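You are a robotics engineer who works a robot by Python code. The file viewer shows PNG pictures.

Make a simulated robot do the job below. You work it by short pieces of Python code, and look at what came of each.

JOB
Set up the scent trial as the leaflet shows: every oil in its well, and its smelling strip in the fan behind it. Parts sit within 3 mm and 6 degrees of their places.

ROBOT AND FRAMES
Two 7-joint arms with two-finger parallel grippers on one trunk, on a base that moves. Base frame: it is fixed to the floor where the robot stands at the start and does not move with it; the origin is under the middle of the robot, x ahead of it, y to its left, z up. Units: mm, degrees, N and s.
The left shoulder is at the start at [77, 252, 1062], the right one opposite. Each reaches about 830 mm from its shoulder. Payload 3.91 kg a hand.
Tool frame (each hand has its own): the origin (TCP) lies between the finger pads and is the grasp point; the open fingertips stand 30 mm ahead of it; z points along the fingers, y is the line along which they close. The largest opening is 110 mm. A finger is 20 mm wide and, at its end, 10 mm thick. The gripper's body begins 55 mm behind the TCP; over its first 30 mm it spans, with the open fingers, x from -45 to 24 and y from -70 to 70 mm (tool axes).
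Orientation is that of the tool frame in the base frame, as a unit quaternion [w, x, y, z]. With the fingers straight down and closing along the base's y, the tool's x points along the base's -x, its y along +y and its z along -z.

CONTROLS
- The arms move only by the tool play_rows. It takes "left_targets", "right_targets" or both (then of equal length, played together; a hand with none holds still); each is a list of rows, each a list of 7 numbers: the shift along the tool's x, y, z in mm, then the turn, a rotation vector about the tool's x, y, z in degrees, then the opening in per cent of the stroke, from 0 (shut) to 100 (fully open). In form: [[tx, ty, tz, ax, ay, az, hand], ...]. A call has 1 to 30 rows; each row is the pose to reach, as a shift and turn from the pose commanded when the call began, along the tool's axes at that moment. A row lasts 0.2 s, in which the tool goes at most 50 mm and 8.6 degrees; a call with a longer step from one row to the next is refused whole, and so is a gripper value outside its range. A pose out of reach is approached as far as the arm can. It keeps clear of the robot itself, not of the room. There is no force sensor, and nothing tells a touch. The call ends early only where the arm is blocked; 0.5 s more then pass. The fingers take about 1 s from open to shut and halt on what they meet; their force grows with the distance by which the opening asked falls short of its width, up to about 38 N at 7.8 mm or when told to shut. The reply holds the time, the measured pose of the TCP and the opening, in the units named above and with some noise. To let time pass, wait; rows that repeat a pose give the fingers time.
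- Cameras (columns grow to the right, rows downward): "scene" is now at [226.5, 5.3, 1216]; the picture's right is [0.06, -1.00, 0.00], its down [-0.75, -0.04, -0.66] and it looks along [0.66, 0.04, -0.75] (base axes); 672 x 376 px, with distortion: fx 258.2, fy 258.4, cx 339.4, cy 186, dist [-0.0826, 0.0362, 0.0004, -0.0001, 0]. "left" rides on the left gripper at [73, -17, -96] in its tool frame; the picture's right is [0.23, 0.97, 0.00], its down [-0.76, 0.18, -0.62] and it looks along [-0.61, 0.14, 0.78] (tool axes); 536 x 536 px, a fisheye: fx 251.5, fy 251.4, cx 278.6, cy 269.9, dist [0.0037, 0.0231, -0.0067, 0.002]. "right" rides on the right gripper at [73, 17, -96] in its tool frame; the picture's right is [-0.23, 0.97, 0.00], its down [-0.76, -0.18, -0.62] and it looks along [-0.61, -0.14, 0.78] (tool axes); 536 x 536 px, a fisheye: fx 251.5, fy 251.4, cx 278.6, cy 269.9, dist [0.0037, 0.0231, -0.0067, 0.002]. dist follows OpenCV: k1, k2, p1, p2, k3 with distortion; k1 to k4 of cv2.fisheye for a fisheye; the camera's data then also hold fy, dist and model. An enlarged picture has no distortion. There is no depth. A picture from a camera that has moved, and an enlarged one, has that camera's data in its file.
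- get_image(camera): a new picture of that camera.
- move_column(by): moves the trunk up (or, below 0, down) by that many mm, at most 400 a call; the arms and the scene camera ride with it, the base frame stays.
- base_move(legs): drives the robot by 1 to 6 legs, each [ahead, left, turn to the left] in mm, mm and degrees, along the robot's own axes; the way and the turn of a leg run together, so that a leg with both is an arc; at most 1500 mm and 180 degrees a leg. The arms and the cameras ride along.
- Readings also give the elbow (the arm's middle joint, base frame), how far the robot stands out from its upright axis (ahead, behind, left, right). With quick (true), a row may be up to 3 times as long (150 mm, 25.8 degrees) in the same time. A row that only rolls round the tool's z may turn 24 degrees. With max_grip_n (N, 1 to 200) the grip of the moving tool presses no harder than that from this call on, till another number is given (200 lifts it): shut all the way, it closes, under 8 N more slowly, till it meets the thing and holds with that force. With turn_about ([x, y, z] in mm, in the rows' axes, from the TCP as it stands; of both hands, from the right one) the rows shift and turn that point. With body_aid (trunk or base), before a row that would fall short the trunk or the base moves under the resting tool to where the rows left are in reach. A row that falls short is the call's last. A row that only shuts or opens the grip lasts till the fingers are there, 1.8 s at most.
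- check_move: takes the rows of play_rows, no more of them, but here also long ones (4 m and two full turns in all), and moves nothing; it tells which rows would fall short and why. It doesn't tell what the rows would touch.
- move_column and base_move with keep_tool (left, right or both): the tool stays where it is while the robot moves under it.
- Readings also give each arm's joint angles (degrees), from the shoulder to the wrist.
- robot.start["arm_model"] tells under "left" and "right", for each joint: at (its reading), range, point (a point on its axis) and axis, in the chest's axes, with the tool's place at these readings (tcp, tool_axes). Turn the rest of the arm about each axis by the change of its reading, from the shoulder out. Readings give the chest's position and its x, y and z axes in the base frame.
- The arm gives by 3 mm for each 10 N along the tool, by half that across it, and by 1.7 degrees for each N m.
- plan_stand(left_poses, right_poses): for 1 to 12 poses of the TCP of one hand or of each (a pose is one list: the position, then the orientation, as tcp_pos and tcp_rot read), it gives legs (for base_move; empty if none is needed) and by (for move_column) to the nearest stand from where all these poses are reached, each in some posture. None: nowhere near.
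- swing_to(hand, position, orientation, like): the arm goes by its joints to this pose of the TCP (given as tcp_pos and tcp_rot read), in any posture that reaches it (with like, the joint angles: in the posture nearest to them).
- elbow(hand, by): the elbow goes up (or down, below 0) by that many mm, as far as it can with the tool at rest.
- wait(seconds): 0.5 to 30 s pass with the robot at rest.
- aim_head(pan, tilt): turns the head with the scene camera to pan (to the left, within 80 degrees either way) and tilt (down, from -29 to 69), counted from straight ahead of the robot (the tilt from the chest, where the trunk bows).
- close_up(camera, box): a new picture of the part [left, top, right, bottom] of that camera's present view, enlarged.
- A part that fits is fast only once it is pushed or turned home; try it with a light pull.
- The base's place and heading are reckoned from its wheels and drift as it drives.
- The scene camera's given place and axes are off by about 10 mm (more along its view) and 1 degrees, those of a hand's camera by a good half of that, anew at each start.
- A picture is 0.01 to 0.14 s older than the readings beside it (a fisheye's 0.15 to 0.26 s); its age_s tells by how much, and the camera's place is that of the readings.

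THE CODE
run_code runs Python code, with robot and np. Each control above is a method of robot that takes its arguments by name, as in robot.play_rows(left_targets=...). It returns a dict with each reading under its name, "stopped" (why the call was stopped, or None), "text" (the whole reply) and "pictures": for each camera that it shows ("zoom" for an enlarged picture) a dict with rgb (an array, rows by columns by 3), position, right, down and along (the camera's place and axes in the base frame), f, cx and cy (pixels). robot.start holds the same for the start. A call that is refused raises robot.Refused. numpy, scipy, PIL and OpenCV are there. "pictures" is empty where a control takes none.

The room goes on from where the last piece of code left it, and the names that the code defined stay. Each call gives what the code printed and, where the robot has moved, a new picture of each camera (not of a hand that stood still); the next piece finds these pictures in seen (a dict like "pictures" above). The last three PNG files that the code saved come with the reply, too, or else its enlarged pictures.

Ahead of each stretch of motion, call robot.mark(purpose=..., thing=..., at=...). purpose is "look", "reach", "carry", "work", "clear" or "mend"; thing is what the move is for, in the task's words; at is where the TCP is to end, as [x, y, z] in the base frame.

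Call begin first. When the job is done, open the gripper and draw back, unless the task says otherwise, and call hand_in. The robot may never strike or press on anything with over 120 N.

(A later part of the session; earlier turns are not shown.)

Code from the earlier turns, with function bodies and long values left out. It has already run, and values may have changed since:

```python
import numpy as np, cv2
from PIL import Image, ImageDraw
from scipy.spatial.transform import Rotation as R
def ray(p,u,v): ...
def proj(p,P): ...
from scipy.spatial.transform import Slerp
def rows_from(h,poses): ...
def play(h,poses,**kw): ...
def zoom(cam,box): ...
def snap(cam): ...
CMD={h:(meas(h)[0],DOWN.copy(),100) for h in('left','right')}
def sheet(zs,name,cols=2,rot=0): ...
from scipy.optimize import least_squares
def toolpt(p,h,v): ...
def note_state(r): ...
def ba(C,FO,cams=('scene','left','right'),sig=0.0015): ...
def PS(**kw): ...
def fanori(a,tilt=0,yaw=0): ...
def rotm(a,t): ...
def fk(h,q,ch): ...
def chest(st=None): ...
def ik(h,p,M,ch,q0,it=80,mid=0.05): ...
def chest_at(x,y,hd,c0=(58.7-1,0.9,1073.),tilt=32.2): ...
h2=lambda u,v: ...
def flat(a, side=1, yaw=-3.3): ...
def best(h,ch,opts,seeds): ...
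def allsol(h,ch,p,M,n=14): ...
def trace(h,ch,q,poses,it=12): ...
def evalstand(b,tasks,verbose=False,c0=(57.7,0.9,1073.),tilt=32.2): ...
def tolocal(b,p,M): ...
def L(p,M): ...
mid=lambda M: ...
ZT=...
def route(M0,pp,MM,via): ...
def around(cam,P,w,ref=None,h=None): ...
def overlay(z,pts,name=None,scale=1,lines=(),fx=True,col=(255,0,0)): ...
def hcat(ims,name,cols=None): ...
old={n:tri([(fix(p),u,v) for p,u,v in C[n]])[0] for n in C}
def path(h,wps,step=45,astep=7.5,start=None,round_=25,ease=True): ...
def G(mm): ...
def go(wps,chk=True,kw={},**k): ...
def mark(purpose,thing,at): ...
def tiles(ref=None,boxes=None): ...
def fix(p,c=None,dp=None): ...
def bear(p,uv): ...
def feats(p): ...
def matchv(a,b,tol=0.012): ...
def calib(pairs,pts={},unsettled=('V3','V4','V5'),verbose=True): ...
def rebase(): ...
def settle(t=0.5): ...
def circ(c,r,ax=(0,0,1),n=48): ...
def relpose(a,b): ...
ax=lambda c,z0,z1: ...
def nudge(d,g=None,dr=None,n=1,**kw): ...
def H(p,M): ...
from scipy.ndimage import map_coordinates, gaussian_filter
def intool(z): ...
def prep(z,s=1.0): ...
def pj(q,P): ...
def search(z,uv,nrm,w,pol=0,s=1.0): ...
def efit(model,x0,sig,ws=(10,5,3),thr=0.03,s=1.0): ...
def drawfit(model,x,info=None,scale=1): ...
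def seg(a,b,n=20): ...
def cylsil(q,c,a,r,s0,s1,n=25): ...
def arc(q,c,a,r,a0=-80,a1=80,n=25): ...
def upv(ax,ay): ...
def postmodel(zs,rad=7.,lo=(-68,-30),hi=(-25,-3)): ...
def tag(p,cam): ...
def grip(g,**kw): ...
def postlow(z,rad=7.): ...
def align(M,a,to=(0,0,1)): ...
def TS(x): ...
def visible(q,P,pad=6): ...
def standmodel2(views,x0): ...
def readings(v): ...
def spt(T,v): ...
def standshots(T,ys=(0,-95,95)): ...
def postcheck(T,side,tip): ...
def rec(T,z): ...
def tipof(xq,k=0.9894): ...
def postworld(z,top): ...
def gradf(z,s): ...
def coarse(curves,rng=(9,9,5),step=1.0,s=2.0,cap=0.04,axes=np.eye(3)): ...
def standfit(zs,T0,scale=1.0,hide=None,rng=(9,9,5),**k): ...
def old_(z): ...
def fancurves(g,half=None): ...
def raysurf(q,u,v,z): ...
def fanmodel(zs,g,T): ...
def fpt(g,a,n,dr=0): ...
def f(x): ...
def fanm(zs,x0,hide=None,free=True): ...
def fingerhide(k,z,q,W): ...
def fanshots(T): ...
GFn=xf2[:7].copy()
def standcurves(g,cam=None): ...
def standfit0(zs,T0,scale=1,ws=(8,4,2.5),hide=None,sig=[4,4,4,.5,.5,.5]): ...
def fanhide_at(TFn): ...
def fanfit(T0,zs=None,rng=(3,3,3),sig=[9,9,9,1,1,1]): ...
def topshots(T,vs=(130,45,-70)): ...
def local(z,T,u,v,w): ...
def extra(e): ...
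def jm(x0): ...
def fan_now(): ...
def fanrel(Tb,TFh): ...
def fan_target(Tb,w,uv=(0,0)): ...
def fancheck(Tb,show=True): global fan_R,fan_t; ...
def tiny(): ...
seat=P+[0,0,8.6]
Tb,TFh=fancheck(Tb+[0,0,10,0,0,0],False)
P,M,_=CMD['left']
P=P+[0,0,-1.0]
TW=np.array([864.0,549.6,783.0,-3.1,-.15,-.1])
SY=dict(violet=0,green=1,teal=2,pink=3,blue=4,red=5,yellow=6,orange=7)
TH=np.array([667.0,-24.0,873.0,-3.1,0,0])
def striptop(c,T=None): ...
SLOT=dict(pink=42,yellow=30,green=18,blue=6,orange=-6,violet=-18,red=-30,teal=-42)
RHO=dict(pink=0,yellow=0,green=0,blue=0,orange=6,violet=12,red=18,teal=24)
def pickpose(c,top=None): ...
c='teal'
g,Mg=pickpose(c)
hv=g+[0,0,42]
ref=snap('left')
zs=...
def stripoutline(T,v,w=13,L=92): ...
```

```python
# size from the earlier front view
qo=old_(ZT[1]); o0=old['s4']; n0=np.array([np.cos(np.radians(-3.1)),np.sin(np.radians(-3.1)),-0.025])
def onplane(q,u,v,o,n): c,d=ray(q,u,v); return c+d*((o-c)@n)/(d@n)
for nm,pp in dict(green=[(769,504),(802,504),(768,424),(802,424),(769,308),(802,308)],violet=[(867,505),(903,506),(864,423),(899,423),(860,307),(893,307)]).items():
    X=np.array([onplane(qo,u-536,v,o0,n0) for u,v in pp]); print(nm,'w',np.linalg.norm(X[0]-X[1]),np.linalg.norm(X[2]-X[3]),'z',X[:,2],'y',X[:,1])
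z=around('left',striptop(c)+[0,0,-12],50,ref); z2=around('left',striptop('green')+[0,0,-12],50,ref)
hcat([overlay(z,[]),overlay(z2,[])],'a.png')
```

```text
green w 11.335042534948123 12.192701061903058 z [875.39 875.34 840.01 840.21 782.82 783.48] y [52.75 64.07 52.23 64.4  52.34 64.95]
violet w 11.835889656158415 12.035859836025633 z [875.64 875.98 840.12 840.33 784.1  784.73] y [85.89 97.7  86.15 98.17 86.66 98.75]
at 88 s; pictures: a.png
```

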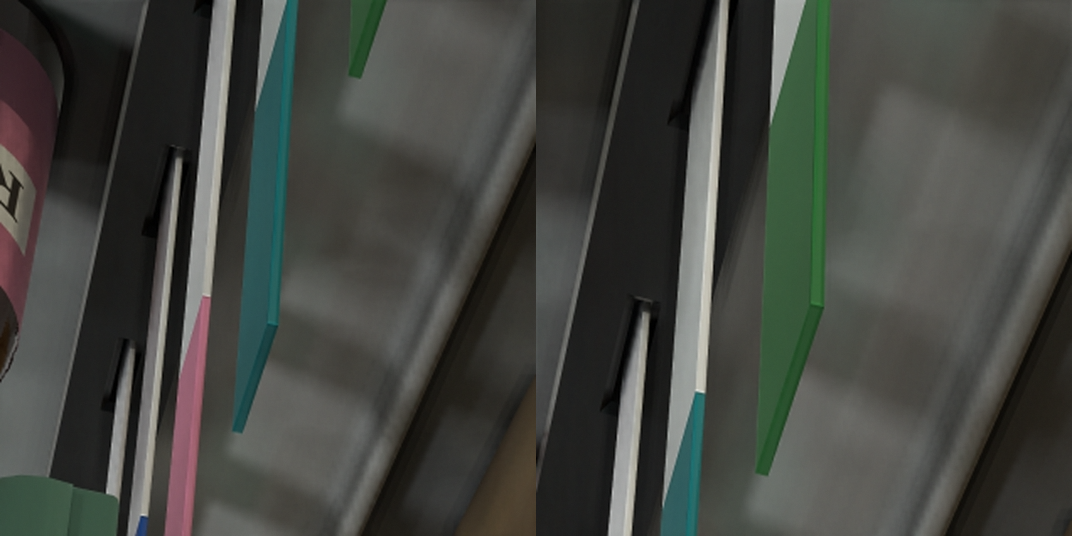

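```python
def stripcurves(t=1.0,w=12.,cl=35.,L=85):
    h=t/2; a=w/2
    return dict(far=seg([-h,-a,-cl+1],[-h,-a,-1.5],22),nearb=seg([h,a,-cl+1],[h,a,-1.5],22),topb=seg([h,a-1,0],[h,-a+1,0],12),topfar=seg([-h+.2,-a,0],[h-.2,-a,0],5),
      topnear=seg([-h+.2,a,0],[h-.2,a,0],5),col=seg([-h,-a+1.5,-cl],[-h,a-1.5,-cl],12),colside=seg([-h+.2,a,-cl],[h-.2,a,-cl],5),nearw=seg([h,a,-L],[h,a,-cl-2],20))
def stripfit(c,T0=None,rng=(4,4,2),show='a.png',zsig=1.5):
    T0=np.r_[striptop(c),TH[3],1.3,0] if T0 is None else T0; ref=snap('left')
    zs=[around('left',spt(T0,[0,0,-18]),64,ref),around('left',spt(T0,[0,0,-55]),70,ref)]; Q=[fix(z) for z in zs]; cs=stripcurves(); o,M=TS(T0); sel=[]
    for j,(z,q) in enumerate(zip(zs,Q)):
        for k,P in cs.items():
            if (k=='nearw')!=(j==1): continue
            W=o+P@M.T; v=visible(q,W)&~fingerhide(k,z,q,W)
            if v.sum()>=4: sel.append((z,q,P[v]))
    def m(x): o,M=TS(x); return [(z,q,o+P@M.T,0) for z,q,P in sel]
    # coarse search on the colour's outline
    z,q=zs[0],Q[0]; im=z['rgb'].astype(float)+8; ch=im/im.sum(2,keepdims=True); ref_=np.array(COL[c],float)+8; ref_/=ref_.sum()
    mk=gaussian_filter((np.linalg.norm(ch-ref_,axis=2)<0.09).astype(float),1.5)
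    ins=np.array([[-.5,a,b] for a in np.linspace(-5.3,5.3,6) for b in np.linspace(-34,-1,12)]+[[.1,6,b] for b in np.linspace(-34,-1,12)]+[[.1,a,0] for a in np.linspace(-5.6,5.6,12)])
    out=np.array([[1.1,6,b] for b in np.linspace(-34,-1,12)]+[[-1.1,-6,b] for b in np.linspace(-34,-1,12)]+[[1.1,a,0] for a in np.linspace(-5,5,8)]+[[0,-7,0]]*6+[[-.5,a,-36.5] for a in np.linspace(-5,5,8)]+[[0,6,-36.2]]*6)
    gs=np.stack(np.meshgrid(np.arange(-rng[0],rng[0]+.01,.25),np.arange(-rng[1],rng[1]+.01,.75),np.arange(-rng[2],rng[2]+.01,1),indexing='ij'),-1).reshape(-1,3)
    def sc(P): U=np.clip(np.rint(pj(q,(o+P@M.T)[None]+gs[:,None])).astype(int),0,535); return mk[U[...,1],U[...,0]].mean(1)
    s=sc(ins)-sc(out)-0.003*np.abs(gs[:,2]); x0=T0.copy(); x0[:3]+=gs[s.argmax()]
    x,i=efit(m,x0,[3,3,zsig,1,1.5,1],ws=(5,3,2)); print(c,'top',x,'score',round(s.max(),2),'med',i['med'],'n',i['n'])
    if show: hcat(drawfit(m,x),show)
    return x
COL={}
for nm,(zz,u,v) in dict(orange=(ZT[0],131,495),yellow=(ZT[0],213,495),red=(ZT[0],297,495),blue=(ZT[0],381,495),pink=(ZT[0],470,495),teal=(ZT[1],690-536,465),green=(ZT[1],785-536,465),violet=(ZT[1],883-536,465)).items():
    COL[nm]=zz['rgb'][v-5:v+5,u-5:u+5].reshape(-1,3).mean(0)
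print(COL)
xs=stripfit('green',show=None); xs=stripfit('teal')
```

```text
{'orange': array([128.44,  66.79,  23.25]), 'yellow': array([134.73, 117.22,  24.87]), 'red': array([100.23,  26.3 ,  22.89]), 'blue': array([25.44, 48.74, 93.1 ]), 'pink': array([134.79,  83.42,  99.79]), 'teal': array([20.63, 71.44, 73.59]), 'green': array([29.47, 66.6 , 34.78]), 'violet': array([45.1 , 28.95, 64.62])}
green top [671.6   62.44 872.86  -2.23   1.74  -0.17] score 0.92 med 0.18773166833604857 n 103
teal top [669.78  28.09 872.74  -2.35   1.75  -0.05] score 0.67 med 0.22986040076166647 n 103
at 88 s; pictures: a.png
```

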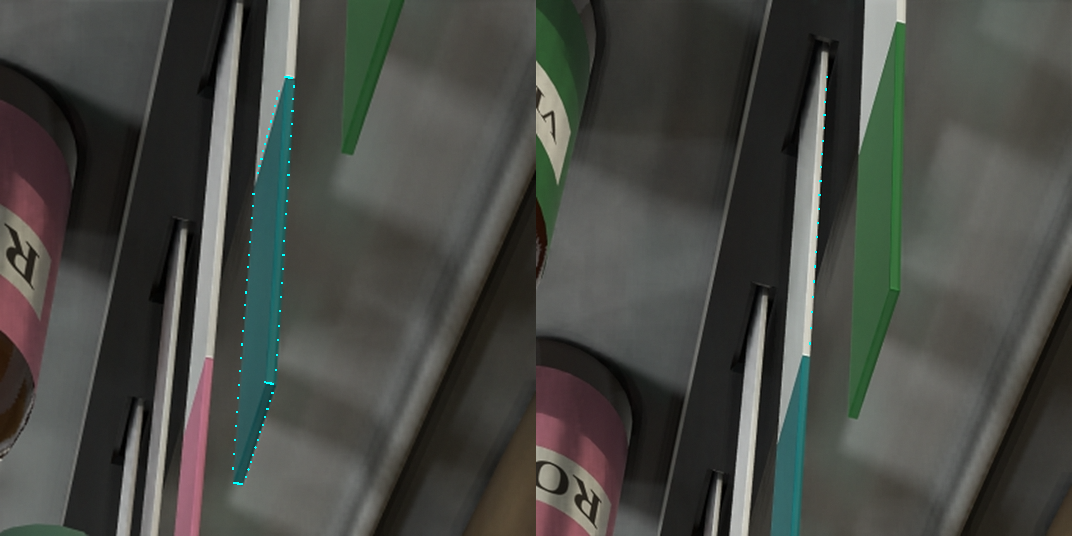

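```python
TH[3]=-2.6
g,Mg=pickpose(c,xs[:3]+[-2.3,0,0]); mark('reach','teal smelling strip',g)
go([(g,Mg,G(14))],step=25); settle()
xs2_=stripfit(c,xs,rng=(3,3,2),show='b.png'); P,M,_=CMD['left']; top_t=M.T@(xs2_[:3]-P); print('top in tool',top_t)
grip(0)
mark('carry','teal smelling strip',g+[0,0,130])
go([(g+[0,0,30],Mg,0),(g+[0,0,125],Mg,0)],step=35,round_=5); settle()
ref=snap('left'); P,M,_=CMD['left']; zs=[around('left',P+M@top_t+[0,0,-50],60,ref),around('left',P+M@top_t+[0,0,-100],50,ref)]; sheet(zs,'a.png')
```

```text
left t 89.5 pos [665.6  36.1 876.9] err [-2.23  0.29 -1.2 ] rot err [ 0.25 -0.15 -0.02] gap 14.4 J [85.4, 52.3, -80.5, 118.5, 61.5, -64.7, 20.5]
settled [665.6  36.1 876.9] err [-2.23  0.29 -1.2 ] [ 0.25 -0.15 -0.02] gap 14.4
teal top [669.13  34.1  875.24  -3.17   2.53   1.45] score 0.27 med 0.4204170302376049 n 32
top in tool [-0.34  1.38  3.29]
left t 90.6 pos [664.7  35.4 878.7] err [-3.13 -0.41  0.6 ] rot err [0.24 0.03 0.02] gap 0.1 J [85.4, 52.3, -80.5, 118.5, 61.8, -64.6, 20.4]
left t 92.0 pos [ 667.    39.7 1002.4] err [-0.83  3.89 -0.7 ] rot err [ 0.17 -0.23 -0.  ] gap 0.1 J [98.5, 53.8, -73.2, 123.5, 77.2, -76.8, 21.5]
settled [ 667.1   39.6 1002.3] err [-0.73  3.79 -0.8 ] [ 0.25 -0.15 -0.02] gap 0.1
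at 93 s; pictures: scene, left, b.png, a.png
```

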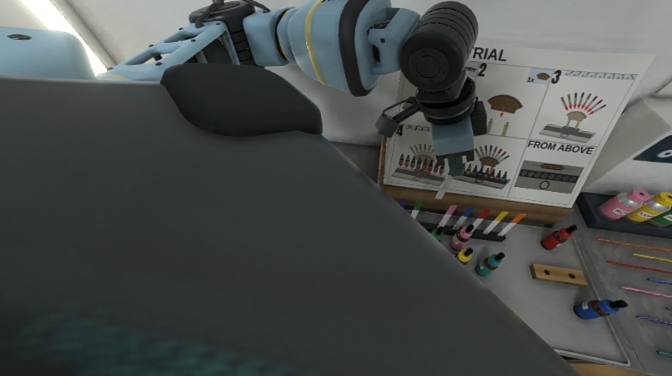

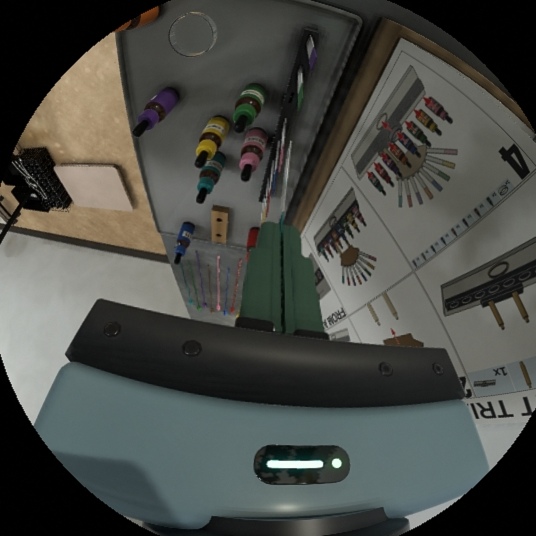

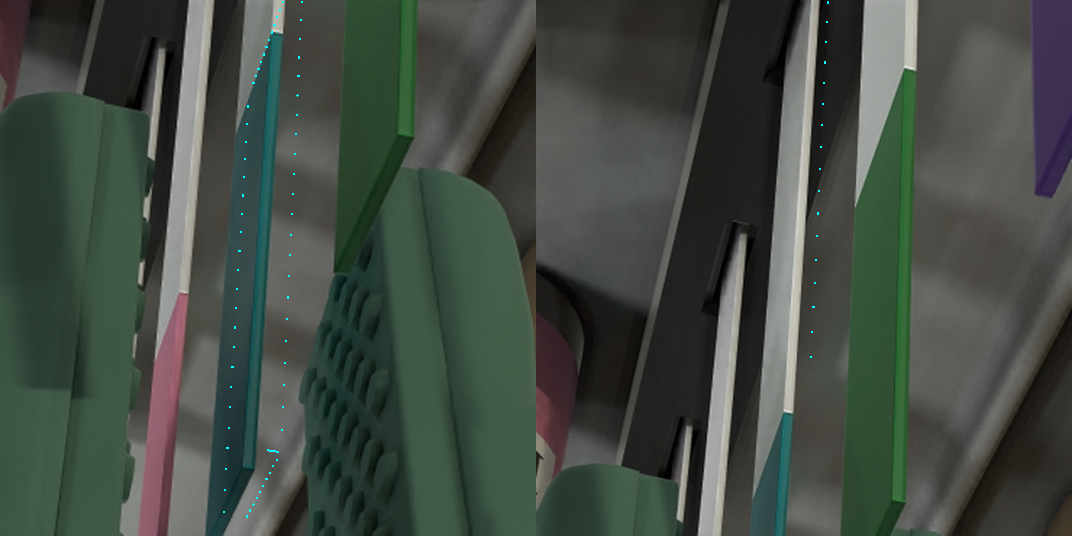

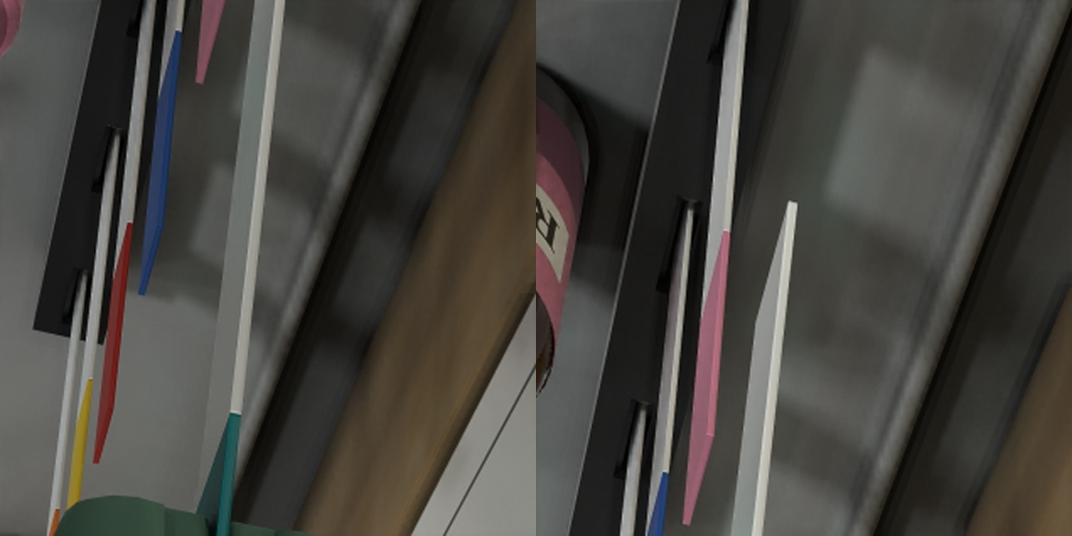

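```python
def heldT(x):
    # x: colour boundary's middle (x,z), y offset, angle in the closing plane, tilt out of it, twist
    M=R.from_euler('y',x[3],degrees=True).as_matrix()@R.from_euler('x',x[4],degrees=True).as_matrix()@R.from_euler('z',x[5],degrees=True).as_matrix()
    return np.array([x[0],x[2],x[1]]),M   # strip axes: x width, y thickness, z toward its lower end
def heldcurves(Lw):
    h=.5;a=6
    return dict(nearb=seg([a,h,3],[a,h,Lw-1],40),far=seg([-a,-h,25],[-a,-h,Lw-1],30),end=seg([a-1,-h,Lw],[-a+1,-h,Lw],14),endn=seg([a,-h+.2,Lw],[a,h-.2,Lw],5),coln=seg([a,-h+.2,0],[a,h-.2,0],5),col=seg([a-.7,-h,0],[1.5,-h,0],7),nearf=seg([a,-h,3],[a,-h,Lw-1],20))
def heldfit(rho,Lw=75,Lsig=0.02,zs=None,show='a.png'):
    x0=np.array([23*np.sin(np.radians(rho)),19+23*np.cos(np.radians(rho)),0,rho,0,0,Lw]); P,Mt,_=CMD['left']; o,M=heldT(x0)
    if zs is None: ref=snap('left'); zs=[around('left',P+Mt@(o+M@[3,0,d]),56,ref) for d in(14,Lw-12)]
    Q=[intool(z) for z in zs]
    def build(x0):
        o,M=heldT(x0); sel=[]
        for z,q in zip(zs,Q):
            for k,Pk in heldcurves(x0[6]).items():
                W=o+Pk@M.T; v=visible(q,W)&~fingerhide(k,z,fix(z),P+W@Mt.T)
                if v.sum()>=4: sel.append((z,q,k,v))
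        def m(x): o,M=heldT(x); cs=heldcurves(x[6]); return [(z,q,o+cs[k][v]@M.T,0) for z,q,k,v in sel]
        return m
    return zs,Q,x0,build
zs,Q,x0,build=heldfit(24,zs=zs)
def f(x):
    o,M=heldT(x); r=list(pj(Q[1],o+M@[6,0,x[6]])-[793-536,202])+list(pj(Q[1],o+M@[-6,-.5,x[6]])-[756-536,325])+list(pj(Q[0],o+M@[6,0,0])-[236,413])
    return np.r_[r,(x-x0)/[1,1,.15,.5,.2,.3,10]]
s=least_squares(f,x0); print(s.x,s.fun)
m=build(s.x); x,i=efit(m,s.x,[1,1,.15,.5,.2,.3,10],ws=(4,2.5,2)); print(x,i['med'],i['sd']); xh=x
V13=snap('scene'); zsn=around('scene',P+M@top_t+[0,0,-65],110,V13)
hcat(drawfit(m,x)+[overlay(zsn,[])],'a.png')
```

```text
[ 9.65 38.56  0.06 24.06 -0.12 -0.18 73.84] [ 0.31  1.59 -0.57 -1.65  0.02 -0.11  0.29 -1.45  0.37  0.13 -0.59 -0.61 -0.12]
[ 9.12 39.51  0.09 23.64 -0.19 -0.52 75.66] 0.20135825318913517 [0.32 0.7  0.09 0.45 0.07 0.1  1.03]
at 93 s; pictures: none, as the robot has not moved
```

```python
def hcat(ims,name,cols=None):
    cols=cols or len(ims); rows=[ims[i:i+cols] for i in range(0,len(ims),cols)]
    im=Image.new('RGB',(max(sum(i.width for i in r) for r in rows),sum(max(i.height for i in r) for r in rows))); y=0
    for r in rows:
        x=0
        for i in r: im.paste(i,(x,y)); x+=i.width
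        y+=max(i.height for i in r)
    im.save(name)
x0=xh.copy(); x0[6]=75; m=build(x0); xh,i=efit(m,x0,[1,1,.15,.5,.2,.3,.02],ws=(3,2)); print(xh,i['med'])
o,Mx=heldT(xh); uv=proj(fix(zsn),[P+M@(o+Mx@[a,0,d]) for d in(0,75) for a in(6,-6)])
hcat(drawfit(m,xh)+[overlay(zsn,[P+M@(o+Mx@[a,0,d]) for d in(0,75) for a in(6,-6)])],'a.png')
FANW=134.4; RF=93.6
def fanT(Tb): return np.r_[spt(Tb,[0.3,-0.2,FANW]),Tb[3:]]
def slotframe(Tf,al):
    o,M=TS(Tf); a=np.radians(al); out=M@[0,np.sin(a),np.cos(a)]; n=M[:,0]
    return o-M[:,2]*RF+out*RF,np.stack([np.cross(n,-out),n,-out],1)   # mouth, axes as the strip's
def strip_target(Tf,al,xh,dist,off=(0,0)):
    mo,S=slotframe(Tf,al); o,Mx=heldT(np.r_[xh[:5],0]); M=S@Mx.T; return mo+S@[off[0],off[1],-dist]-M@(o+Mx@[0,0,xh[6]]),M
Ph,Mh_=strip_target(fanT(TW),SLOT[c],xh,14); print(Ph,Mh_[:,2],Mh_[:,0])
mark('carry','teal smelling strip',Ph)
go([([740,170,1015],flat(-12,-1),0),([835,330,1020],flat(8,-1),0),(Ph-slotframe(fanT(TW),SLOT[c])[1][:,2]*20,Mh_,0),(Ph,Mh_,0)],round_=50)
```

```text
[ 9.11 39.61  0.1  23.97 -0.14 -0.55 75.  ] 0.24120872481656833
[856.   406.86 994.58] [ 0.02  0.31 -0.95] [0.05 0.95 0.31]
left t 95.3 pos [854.  406.1 995.9] err [-2.   -0.76  1.32] rot err [-0.02  0.    0.21] gap 0.1 J [91.5, 92.7, -69.6, 109.5, 81.5, -104.4, -31.2]
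at 95 s; pictures: scene, left, a.png
```

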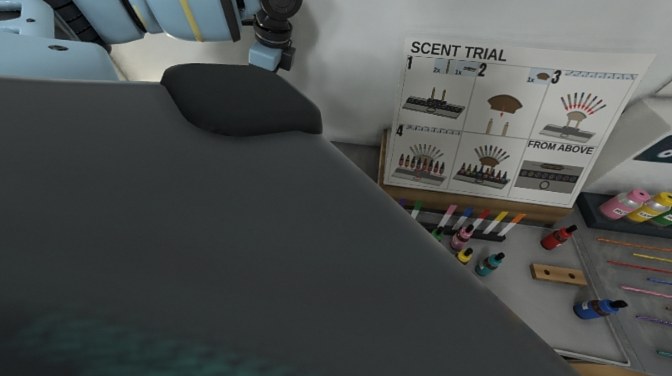

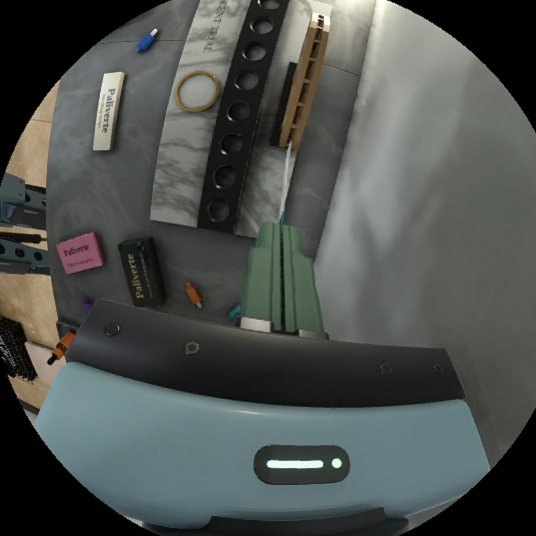

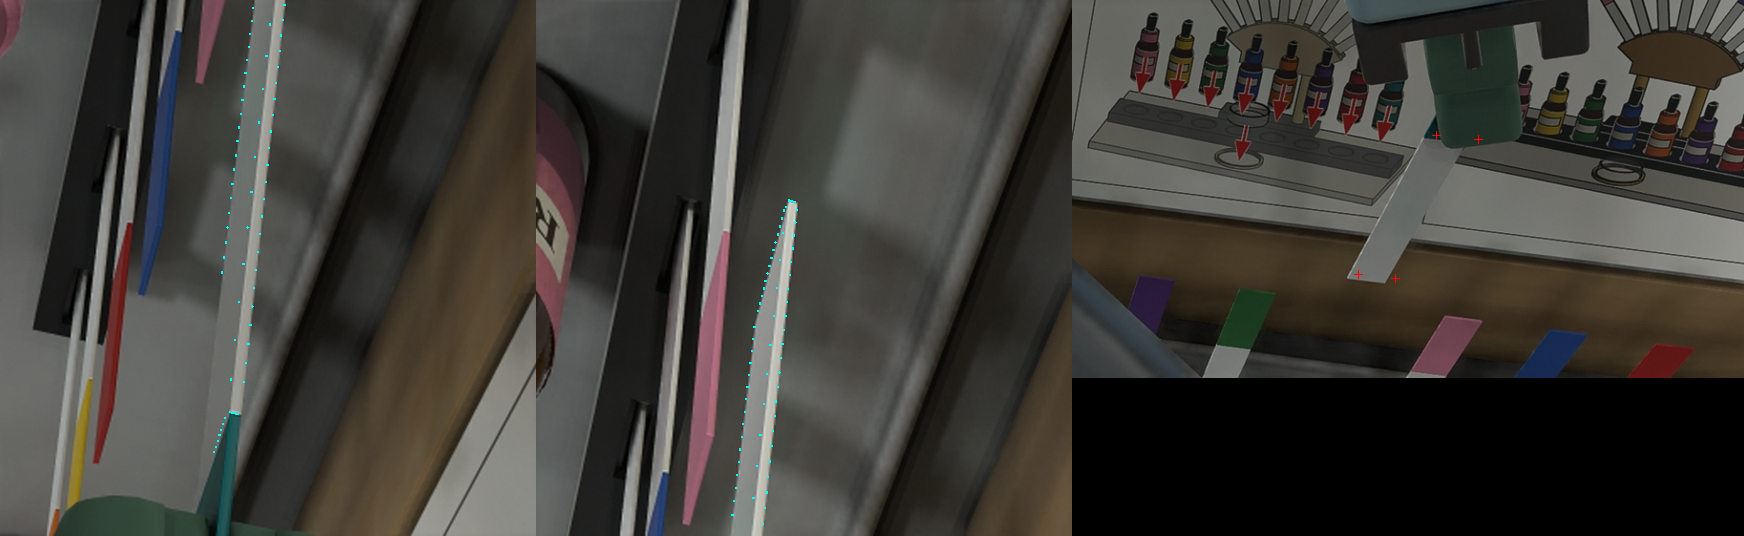

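```python
settle()
def safe_around(P,w,ref,lim=235):
    u,v=proj(fix(ref),P)[0]; d=np.array([u-278.6,v-269.9]); n=np.linalg.norm(d)
    if n>lim-w*0.35: d*=(lim-w*0.35)/n
    u,v=d+[278.6,269.9]; return zoom('left',[max(0,u-w/2),max(0,v-w/2),min(536,u+w/2),min(536,v+w/2)])
PLACED=[]
def striphide(Tf,xh):
    def h(k,z,q,W):
        hh=np.zeros(len(W),bool); P,Mt=z['pose']; fr=[]
        if xh is not None: o,Mx=heldT(xh); fr.append((P+Mt@o,Mt@Mx,-35,xh[6]))
        for al in PLACED: mo,S=slotframe(Tf,al); fr.append((mo,S,-90,0))
        for o,S,z0,z1 in fr:
            c=S.T@(q['position']-o); T=(W-o)@S
            for y in(-1.6,-.8,0,.8,1.6):
                t=(y-c[1])/(T[:,1]-c[1]+1e-9); X=c+(T-c)*t[:,None]; hh|=(t>0)&(t<1.02)&(np.abs(X[:,0])<8)&(X[:,2]>z0-2)&(X[:,2]<z1+2)
        return hh
    return h
def slotcheck(Tb,al,xh,show='a.png',rng=(7,7,5),refit=True):
    ref=snap('left'); Tf=fanT(Tb); mo,S=slotframe(Tf,al); cam=fix(ref)['position']; vc=(TS(Tb)[1].T@(cam-Tb[:3]))[1]
    zs=[safe_around(spt(Tb,[-85,np.clip(vc-d,-150,150),0]),125,ref) for d in(0,130)]
    sh=striphide(Tf,xh); fh=fanhide_at(Tf)
    Tb,i,m=standfit(zs,Tb,hide=lambda *a:fh(*a)|sh(*a),rng=rng); Tf0=fanT(Tb); mo,S=slotframe(Tf0,al); sh=striphide(Tf0,xh)
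    zf=[safe_around(mo-S[:,2]*3,56,ref),safe_around(slotframe(Tf0,al+24 if al<20 else al-22)[0],70,ref)]
    x0=np.r_[GFn,Tf0]; mf=fanm(zf,x0,lambda *a:fingerhide(*a)|sh(*a)); x0[7:10]+=coarse(mf(x0),(2,2,1),0.4,s=1.5)
    x,j=efit(mf,x0,[1e-3]*7+[1,1,.5,.3,.3,.3],ws=(4,3,2)); Tf=x[7:]
    print('holder',Tb,round(i['med'],2),i['n'],'| fan-holder',TS(Tb)[1].T@(Tf[:3]-Tb[:3]),round(j['med'],2),j['n'])
    P,M,_=CMD['left']; mo,S=slotframe(Tf,al); ims=[]
    if xh is not None:
        o,Mx=heldT(xh); e=S.T@(P+M@(o+Mx@[0,0,xh[6]])-mo); print('end in slot frame',e,'turn',R.from_matrix(S.T@M@Mx).as_rotvec(degrees=True))
    if show:
        ims=drawfit(mf,x)[:1]+drawfit(m,Tb)[:1]; d=ImageDraw.Draw(ims[0])
        if xh is not None:
            for u,v in pj(fix(zf[0]),[P+M@(o+Mx@[a,-.5,xh[6]]) for a in(-6,6)]): d.ellipse([u-2,v-2,u+2,v+2],outline=(255,0,0))
        hcat(ims,show)
    else: tiny()
    return Tb,Tf
Tb,Tf=slotcheck(TW,SLOT[c],xh)
```

```text
settled [853.9 405.8 996.1] err [-2.1  -1.06  1.52] [-0.12 -0.06  0.12] gap 0.1
holder [864.43 551.47 782.5   -3.15  -0.12  -0.11] 0.24 561 | fan-holder [  0.39  -0.77 135.17] 0.08 124
end in slot frame [ -1.12  -0.62 -14.79] turn [-0.12 -0.09 -0.52]
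at 96 s; pictures: scene, a.png
```

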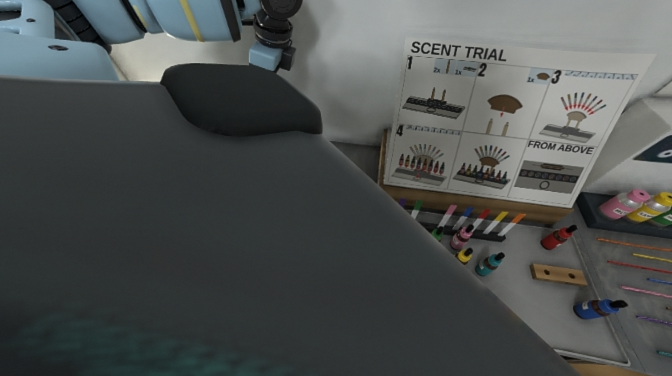

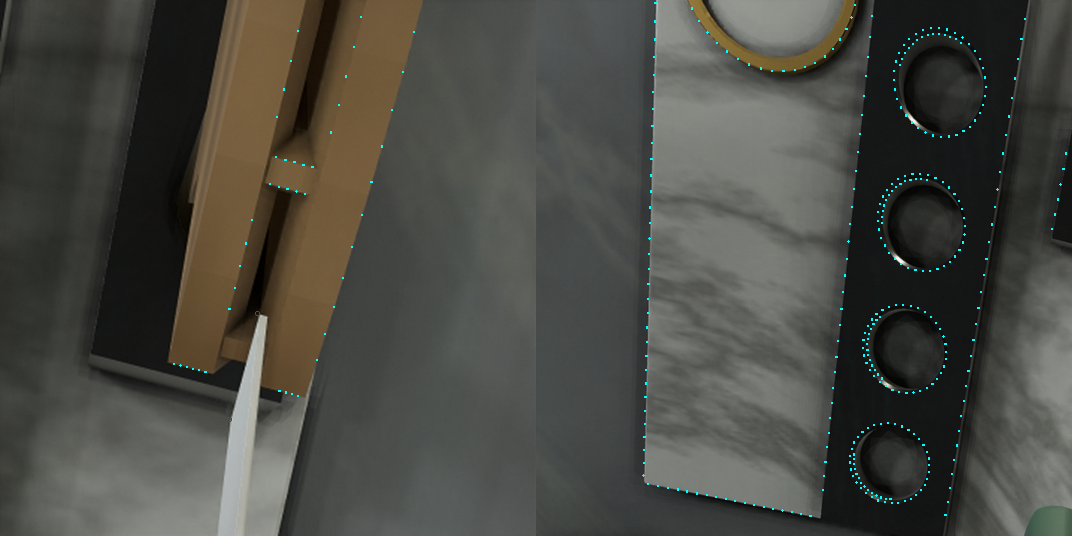

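```python
def slide(Tf,al,xh,depths,g=0):
    play('left',[(*strip_target(Tf,al,xh,-d),g) for d in depths])
mark('carry','teal smelling strip',strip_target(Tf,SLOT[c],xh,-16)[0])
slide(Tf,SLOT[c],xh,(-9,-3,3,9,16)); settle(); Tb,Tf=slotcheck(Tb,SLOT[c],xh,rng=(3,3,4))
```

```text
left t 97.1 pos [857.2 426.8 974.5] err [-0.8  -1.28  2.16] rot err [-0.21 -0.15  0.16] gap 0.1 J [89.0, 95.6, -71.9, 109.3, 80.6, -99.0, -33.3]
settled [857.1 426.7 974.6] err [-0.9  -1.38  2.26] [-0.21 -0.15  0.16] gap 0.1
holder [864.19 551.8  783.08  -3.07  -0.24   0.1 ] 0.2 519 | fan-holder [  0.75   0.2  134.36] 0.06 95
end in slot frame [-0.39  0.36 15.11] turn [-0.01 -0.18 -0.75]
at 98 s; pictures: scene, left, a.png
```

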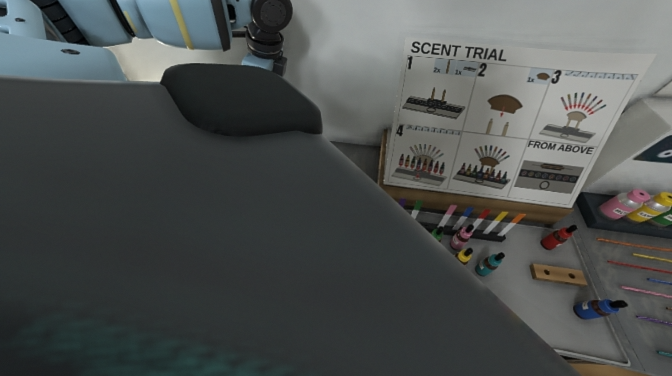

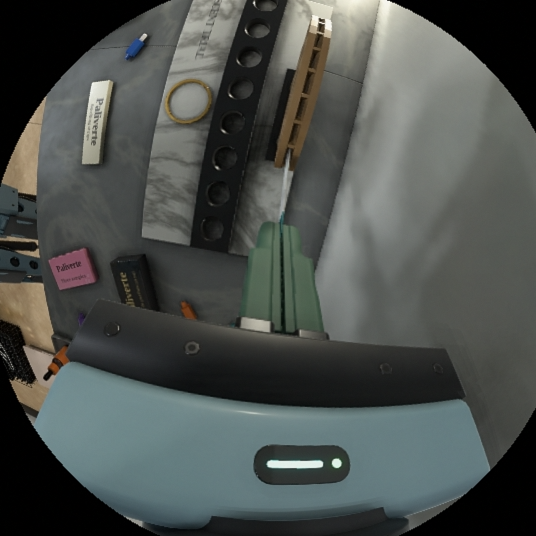

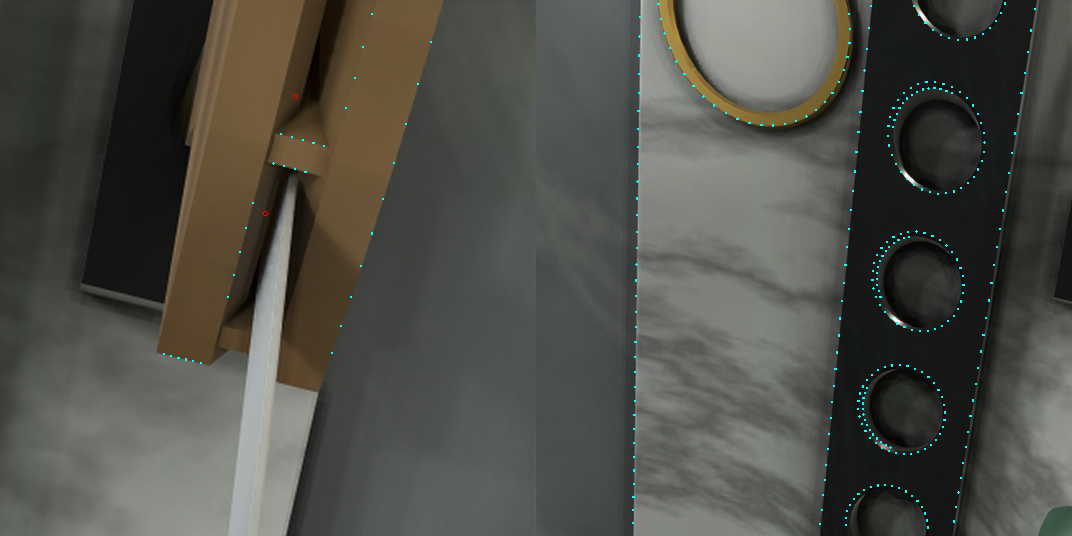

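```python
mark('work','teal smelling strip',strip_target(Tf,SLOT[c],xh,-24)[0])
slide(Tf,SLOT[c],xh,(20,23,26)); settle(); Tb,Tf=slotcheck(Tb,SLOT[c],xh,rng=(3,5,5))
```

```text
left t 98.5 pos [855.2 430.5 968.2] err [-2.89 -4.91  3.89] rot err [ 0.02 -0.36  0.21] gap 0.1 J [88.1, 96.3, -72.6, 109.5, 79.9, -97.6, -33.6]
settled [855.2 430.6 968.2] err [-2.89 -4.81  3.89] [ 0.02 -0.49  0.02] gap 0.1
holder [864.24 553.69 780.94  -2.96   0.04  -0.14] 0.28 501 | fan-holder [  0.72   0.17 133.98] 0.08 97
end in slot frame [-0.14 -0.34 22.82] turn [-0.14  0.31 -0.75]
at 99 s; pictures: scene, left, a.png
```

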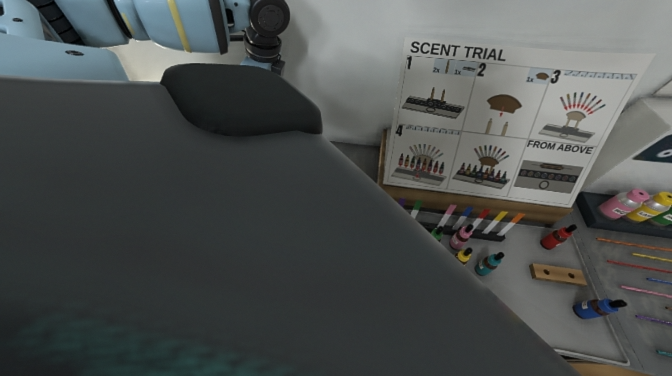

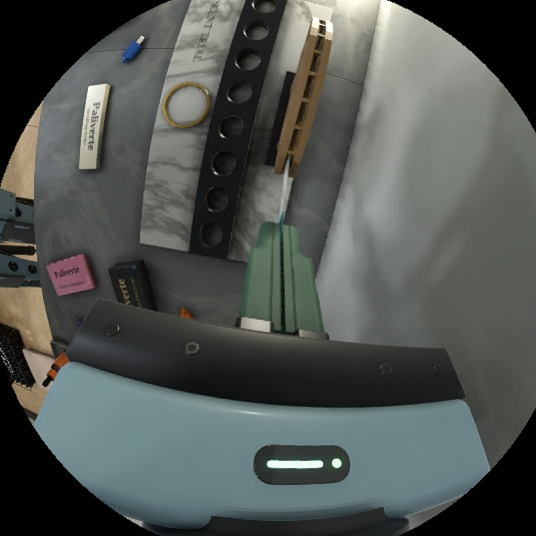

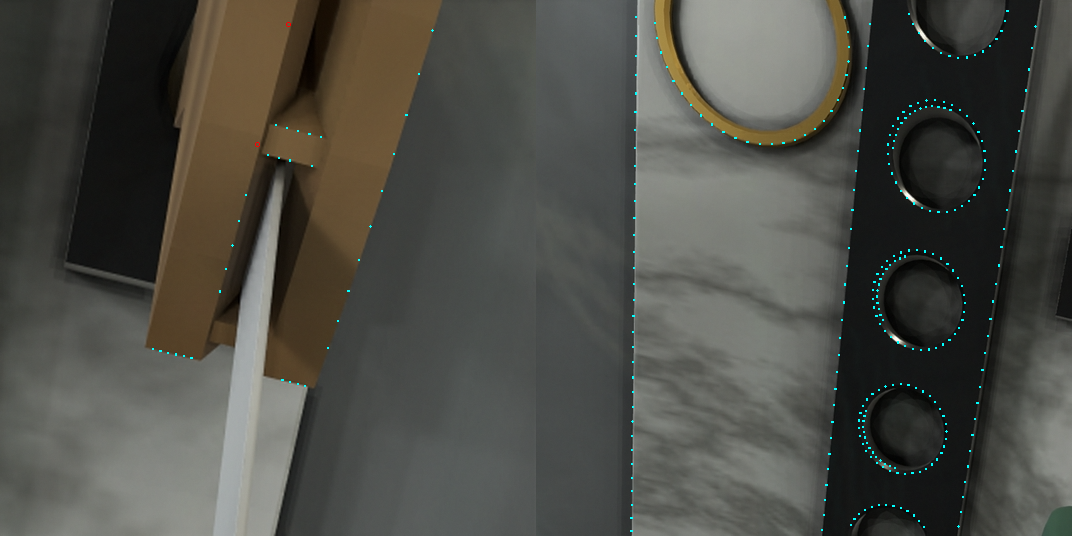

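```python
P,M,_=CMD['left']; ax_=slotframe(Tf,SLOT[c])[1][:,2]; mark('work','teal smelling strip',P)
play('left',[(P+ax_*d,M,0) for d in(1.5,3)]); settle(); Tb,Tf=slotcheck(Tb,SLOT[c],xh,rng=(3,4,4),show=None)
zs,Q,x0,build=heldfit(24); m=build(xh); x,i=efit(m,xh,[1,1,.15,.5,.2,.3,.02],ws=(4,2.5)); print(x,xh); tiny()
```

```text
left t 99.5 pos [855.3 430.9 968.4] err [-2.89 -6.51  6.32] rot err [-0.22 -0.25  0.06] gap 0.1 J [88.0, 96.5, -72.5, 109.5, 80.1, -97.3, -33.9]
settled [855.3 430.9 968.3] err [-2.89 -6.51  6.22] [-0.22 -0.25  0.06] gap 0.1
holder [864.17 555.98 778.95  -2.94   0.1    0.09] 0.24 503 | fan-holder [  0.63   0.23 134.23] 0.06 96
end in slot frame [-0.33 -0.22 22.95] turn [-0.23 -0.01 -0.74]
[ 8.83 40.21  0.03 23.99 -0.35 -0.67 75.  ] [ 9.11 39.61  0.1  23.97 -0.14 -0.55 75.  ]
at 100 s; pictures: scene, t.png
```

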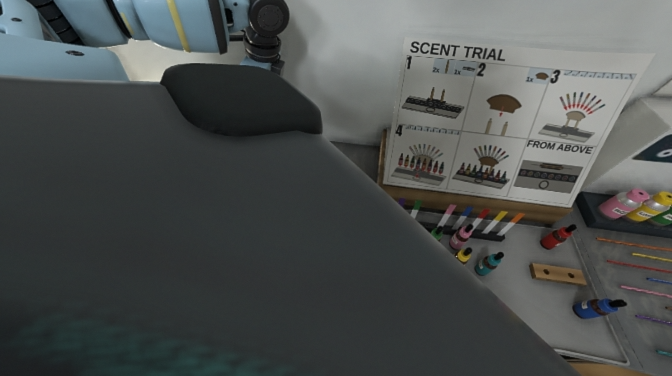

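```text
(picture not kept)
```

```python
def leave_and_hover(c_prev,c,back):
    global TW
    P,M,_=CMD['left']; ax_=slotframe(Tf,SLOT[c_prev])[1][:,2]; P=P-ax_*back
    mark('clear',c_prev+' smelling strip',P-ax_*36)
    play('left',[(P,M,0),(P,M,G(13))]); PLACED.append(SLOT[c_prev])
    up=P-ax_*38
    if c is None: return go([(up,M,G(13))],step=30)
    g,Mg=pickpose(c); hv=g+[0,0,42]; mark('reach',c+' smelling strip',hv); sl=Slerp([0,1],R.from_matrix([M,Mg])); w=[(up,M,G(13))]
    if up[1]>440: w+=[(np.array([812,up[1]-25,max(up[2],1040)]),sl(.1).as_matrix(),G(13)),([812,min(up[1]-60,400),1035],sl(.4).as_matrix(),G(14))]
    w+=[([785,260,1000],sl(.65).as_matrix(),G(15)),([700,max(hv[1]+50,90),955],Mg,G(16)),(hv+[0,8,18],Mg,G(16)),(hv,Mg,G(16))]
    r=go(w,round_=36); 
    if r is None: return
    settle(); return stripfit(c,np.r_[striptop(c),TH[3],1.5,0],rng=(5,5,2))
TW=np.array([864.2,551.7,782.9,-3.1,-.15,0]); FANW=134.4
c='red'; xs=leave_and_hover('teal',c,5.6)
```

```text
left t 101.1 pos [856.6 433.7 967.4] err [-1.41  0.05  1.17] rot err [ 0.04 -0.16 -0.01] gap 12.9 J [87.8, 96.3, -72.4, 109.2, 80.1, -97.6, -34.1]
left t 104.3 pos [666.  -72.8 919.9] err [ 1.05 -3.72 -1.17] rot err [-0.07 -0.03  0.31] gap 15.0 J [92.0, 31.4, -75.2, 97.7, 68.0, -78.7, 16.7]
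settled [666.3 -72.9 919.9] err [ 1.35 -3.82 -1.17] [ 0.09 -0.06  0.15] gap 15.0
red top [661.33 -69.81 872.49  -2.64   1.56  -0.03] score 0.3 med 0.42722357246827325 n 94
at 105 s; pictures: scene, left, a.png
```

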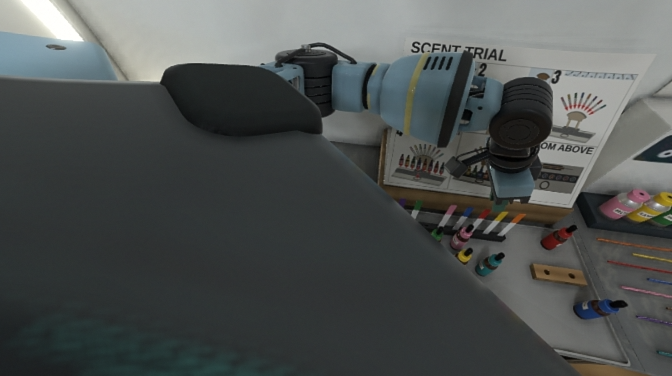

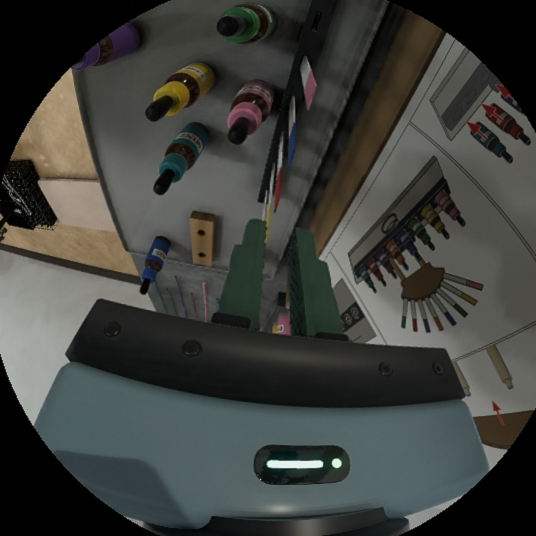

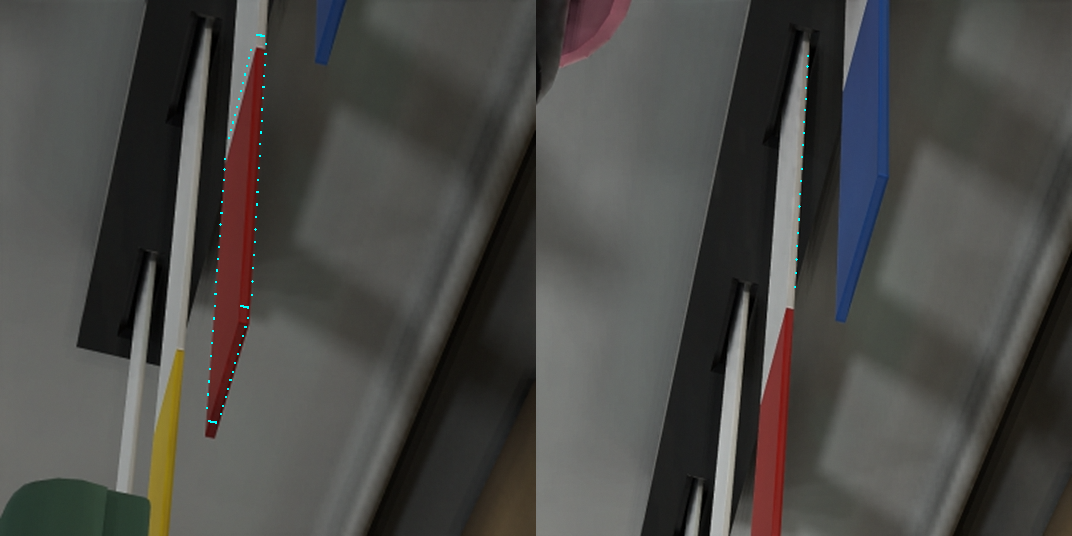

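```python
def huemask(z,c,cosmin=0.94,smin=0.35):
    im=gaussian_filter(z['rgb'].astype(float),(.7,.7,0))+8; ch=im/im.sum(2,keepdims=True)-1/3; r_=np.array(COL[c],float)+8; r_=r_/r_.sum()-1/3; n=np.linalg.norm(ch,axis=2)+1e-9
    return ((ch@r_)/n/np.linalg.norm(r_)>cosmin)&(n>smin*np.linalg.norm(r_))
def stripfit(c,T0=None,rng=(5,6,2),show='a.png',zsig=1.2):
    ref=snap('left')
    zs=[around('left',spt(T0,[0,0,-18]),70,ref),around('left',spt(T0,[0,0,-55]),70,ref)]; Q=[fix(z) for z in zs]; cs=stripcurves(); o,M=TS(T0)
    z,q=zs[0],Q[0]; mk=gaussian_filter(huemask(z,c).astype(float),1.5)
    ins=np.array([[-.5,a,b] for a in np.linspace(-5.3,5.3,6) for b in np.linspace(-34,-1,12)]+[[.1,6,b] for b in np.linspace(-34,-1,12)]+[[.1,a,0] for a in np.linspace(-5.6,5.6,12)]+[[0,-5.6,0]]*8+[[0,6,-34.2]]*8)
    out=np.array([[1.1,6,b] for b in np.linspace(-34,-1,12)]+[[-1.1,-6,b] for b in np.linspace(-34,-1,12)]+[[1.1,a,0] for a in np.linspace(-5,5,8)]+[[0,-6.7,0]]*8+[[-.5,a,-36.5] for a in np.linspace(-5,5,8)]+[[0,6,-36.2]]*8)
    gs=np.stack(np.meshgrid(np.arange(-rng[0],rng[0]+.01,.2),np.arange(-rng[1],rng[1]+.01,.5),np.arange(-rng[2],rng[2]+.01,1),indexing='ij'),-1).reshape(-1,3)
    def sc(P): U=np.clip(np.rint(pj(q,(o+P@M.T)[None]+gs[:,None])).astype(int),0,535); return mk[U[...,1],U[...,0]].mean(1)
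    s=sc(ins)-sc(out)-0.01*np.abs(gs[:,2]); x0=T0.copy(); x0[:3]+=gs[s.argmax()]; o,M=TS(x0); sel=[]
    for j,(z,q) in enumerate(zip(zs,Q)):
        for k,P in cs.items():
            if (k=='nearw')!=(j==1): continue
            W=o+P@M.T; v=visible(q,W)&~fingerhide(k,z,q,W)
            if v.sum()>=4: sel.append((z,q,P[v]))
    def m(x): o,M=TS(x); return [(z,q,o+P@M.T,0) for z,q,P in sel]
    x,i=efit(m,x0,[3,3,zsig,1,1.5,1],ws=(6,4,2.5,2)); print(c,'top',x,'score',round(s.max(),2),'med',round(i['med'],2),'n',i['n'])
    if show: hcat(drawfit(m,x)[:1],show)
    return x
xs=stripfit(c,np.r_[striptop(c),TH[3],1.5,0])
```

```text
red top [661.27 -69.87 874.17  -2.42   1.4   -0.11] score 0.94 med 0.22 n 103
at 105 s; pictures: a.png
```

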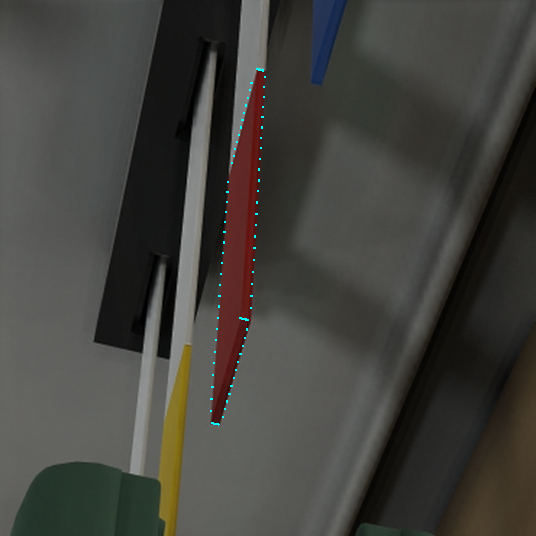

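```python
def nominal_xh(c): rho=RHO[c]; return np.array([23*np.sin(np.radians(rho))-.2,18+23*np.cos(np.radians(rho)),0.08,rho,-.15,-.5,75])
def heldmeasure(c,show=None):
    zs,Q,_,build=heldfit(RHO[c]); x0=nominal_xh(c); o,M=heldT(x0)
    # coarse: the colour boundary on the near edge, then the end
    z,q=zs[0],Q[0]; mk=gaussian_filter(huemask(z,c).astype(float),1.0); wh=gaussian_filter(z['rgb'].astype(float).min(2),1.0); wh=wh/np.percentile(wh,98)
    best=[]
    for d in np.arange(-7,7.01,.25):
        for y in np.arange(-.5,.51,.1):
            f=lambda im,ds:np.mean([map_coordinates(im,pj(q,o+M@[6,y,d+e])[::-1,None],order=1)[0] for e in ds])
            best.append((f(mk,(-.8,-1.6))-f(mk,(.8,1.6))+f(wh,(.8,1.6))-f(wh,(-.8,-1.6)),d,y))
    sc,d,y=max(best); x0[:2]+=d*M[[0,2],2]
    cand=[]
    for da in np.arange(-3,3.01,.15):
        x1=x0.copy(); x1[3]+=da; o1,M1=heldT(x1); q=Q[1]; g=prep(zs[1],1.0).mean(2)
        for y2 in np.arange(-.6,.61,.15):
            pts=lambda P:map_coordinates(g,pj(q,o1+np.array(P)@M1.T)[:,::-1].T,order=1,mode='nearest')
            a=pts([[6,y2,75-e] for e in(.7,1.5)]).mean()-pts([[6,y2,75+e] for e in(.9,1.8)]).mean()
            b=np.abs(pts([[e,y2-.5,74.0] for e in(-4,-2,0,2,4)])-pts([[e,y2-.5,76.2] for e in(-4,-2,0,2,4)])).mean()
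            cand.append((a+b-0.02*abs(da),da,y2))
    sc2,da,y2=max(cand); x1=x0.copy(); x1[3]+=da; x1[4]-=np.degrees(y2/75)
    m=build(x1); x,i=efit(m,x1,[1,1,.15,.5,.25,.3,.02],ws=(4,2.5,2))
    print('held',x,'shift',d,round(sc,2),'dangle',round(da,2),round(sc2,2),'med',round(i['med'],2),i['n']); return x,drawfit(m,x)
def fetch(c,xs):
    global xh,Tb,Tf
    g,Mg=pickpose(c,xs[:3]+[-1.3,0,0]); mark('reach',c+' smelling strip',g)
    if go([(g,Mg,G(13))],step=25) is None: return
    grip(0)
    xh=nominal_xh(c); al=SLOT[c]; Ph,Mh_=strip_target(fanT(TW),al,xh,14); ax_=slotframe(fanT(TW),al)[1][:,2]; mark('carry',c+' smelling strip',Ph); sl=Slerp([0,1],R.from_matrix([Mg,Mh_]))
    w=[(g+[0,0,128],Mg,0),([740,170,1018],sl(.2).as_matrix(),0)]
    if al<-20: w+=[([835,330,1030],sl(.7).as_matrix(),0),(Ph-ax_*18,Mh_,0),(Ph,Mh_,0)]
    else: w+=[([810,350,1040],sl(.5).as_matrix(),0),(Ph-ax_*8+[-42,-15,0],Mh_,0),(Ph,Mh_,0)]
    P=path('left',[(g+[0,0,26],Mg,0)],step=14,ease=False); P+=path('left',w,start=P[-1],round_=40)
    idx=sorted(set(np.linspace(0,len(P)-1,min(30,len(P))).round().astype(int))); t=robot.check_move(left_targets=rows_from('left',[P[i] for i in idx]))['text']
    if 'every row' not in t: print('NOT MOVED',t); return
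    play('left',P); settle(); hover_measure(c)
def hover_measure(c):
    global xh,Tb,Tf
    xh,ims=heldmeasure(c); Tb,Tf=slotcheck(TW,SLOT[c],xh,show='s.png'); a=Image.open('s.png').crop((0,0,536,536)); import os; os.remove('s.png')
    hcat([i.crop((130,0,406,536)) for i in ims]+[a],'a.png')
fetch(c,xs)
```

```text
left t 105.9 pos [661.4 -66.3 879.6] err [ 1.17 -2.3  -0.64] rot err [ 0.09 -0.06  0.15] gap 13.0 J [89.1, 32.2, -77.9, 97.6, 65.1, -74.5, 17.0]
left t 106.5 pos [659.7 -65.9 881. ] err [-0.53 -1.9   0.76] rot err [0.02 0.34 0.08] gap 0.0 J [89.0, 32.1, -77.8, 97.6, 65.4, -74.4, 16.9]
left t 110.7 pos [ 857.9  442.2 1018.5] err [-0.24 -3.09 -0.89] rot err [-0.17 -0.31 -0.02] gap 0.0 J [92.9, 100.7, -68.4, 109.0, 86.4, -99.9, -39.1]
settled [ 857.8  441.8 1018.5] err [-0.34 -3.49 -0.89] [-0.17 -0.31 -0.02] gap 0.0
held [ 6.47 40.81  0.05 17.57 -0.43 -0.93 75.  ] shift 0.0 1.88 dangle -0.75 1.17 med 0.36 137
holder [862.49 552.78 785.73  -2.92  -0.07   0.11] 0.27 615 | fan-holder [  0.58   0.57 134.12] 0.12 140
end in slot frame [ -3.9    1.51 -11.7 ] turn [-0.53 -0.32 -0.93]
at 111 s; pictures: scene, left, a.png
```

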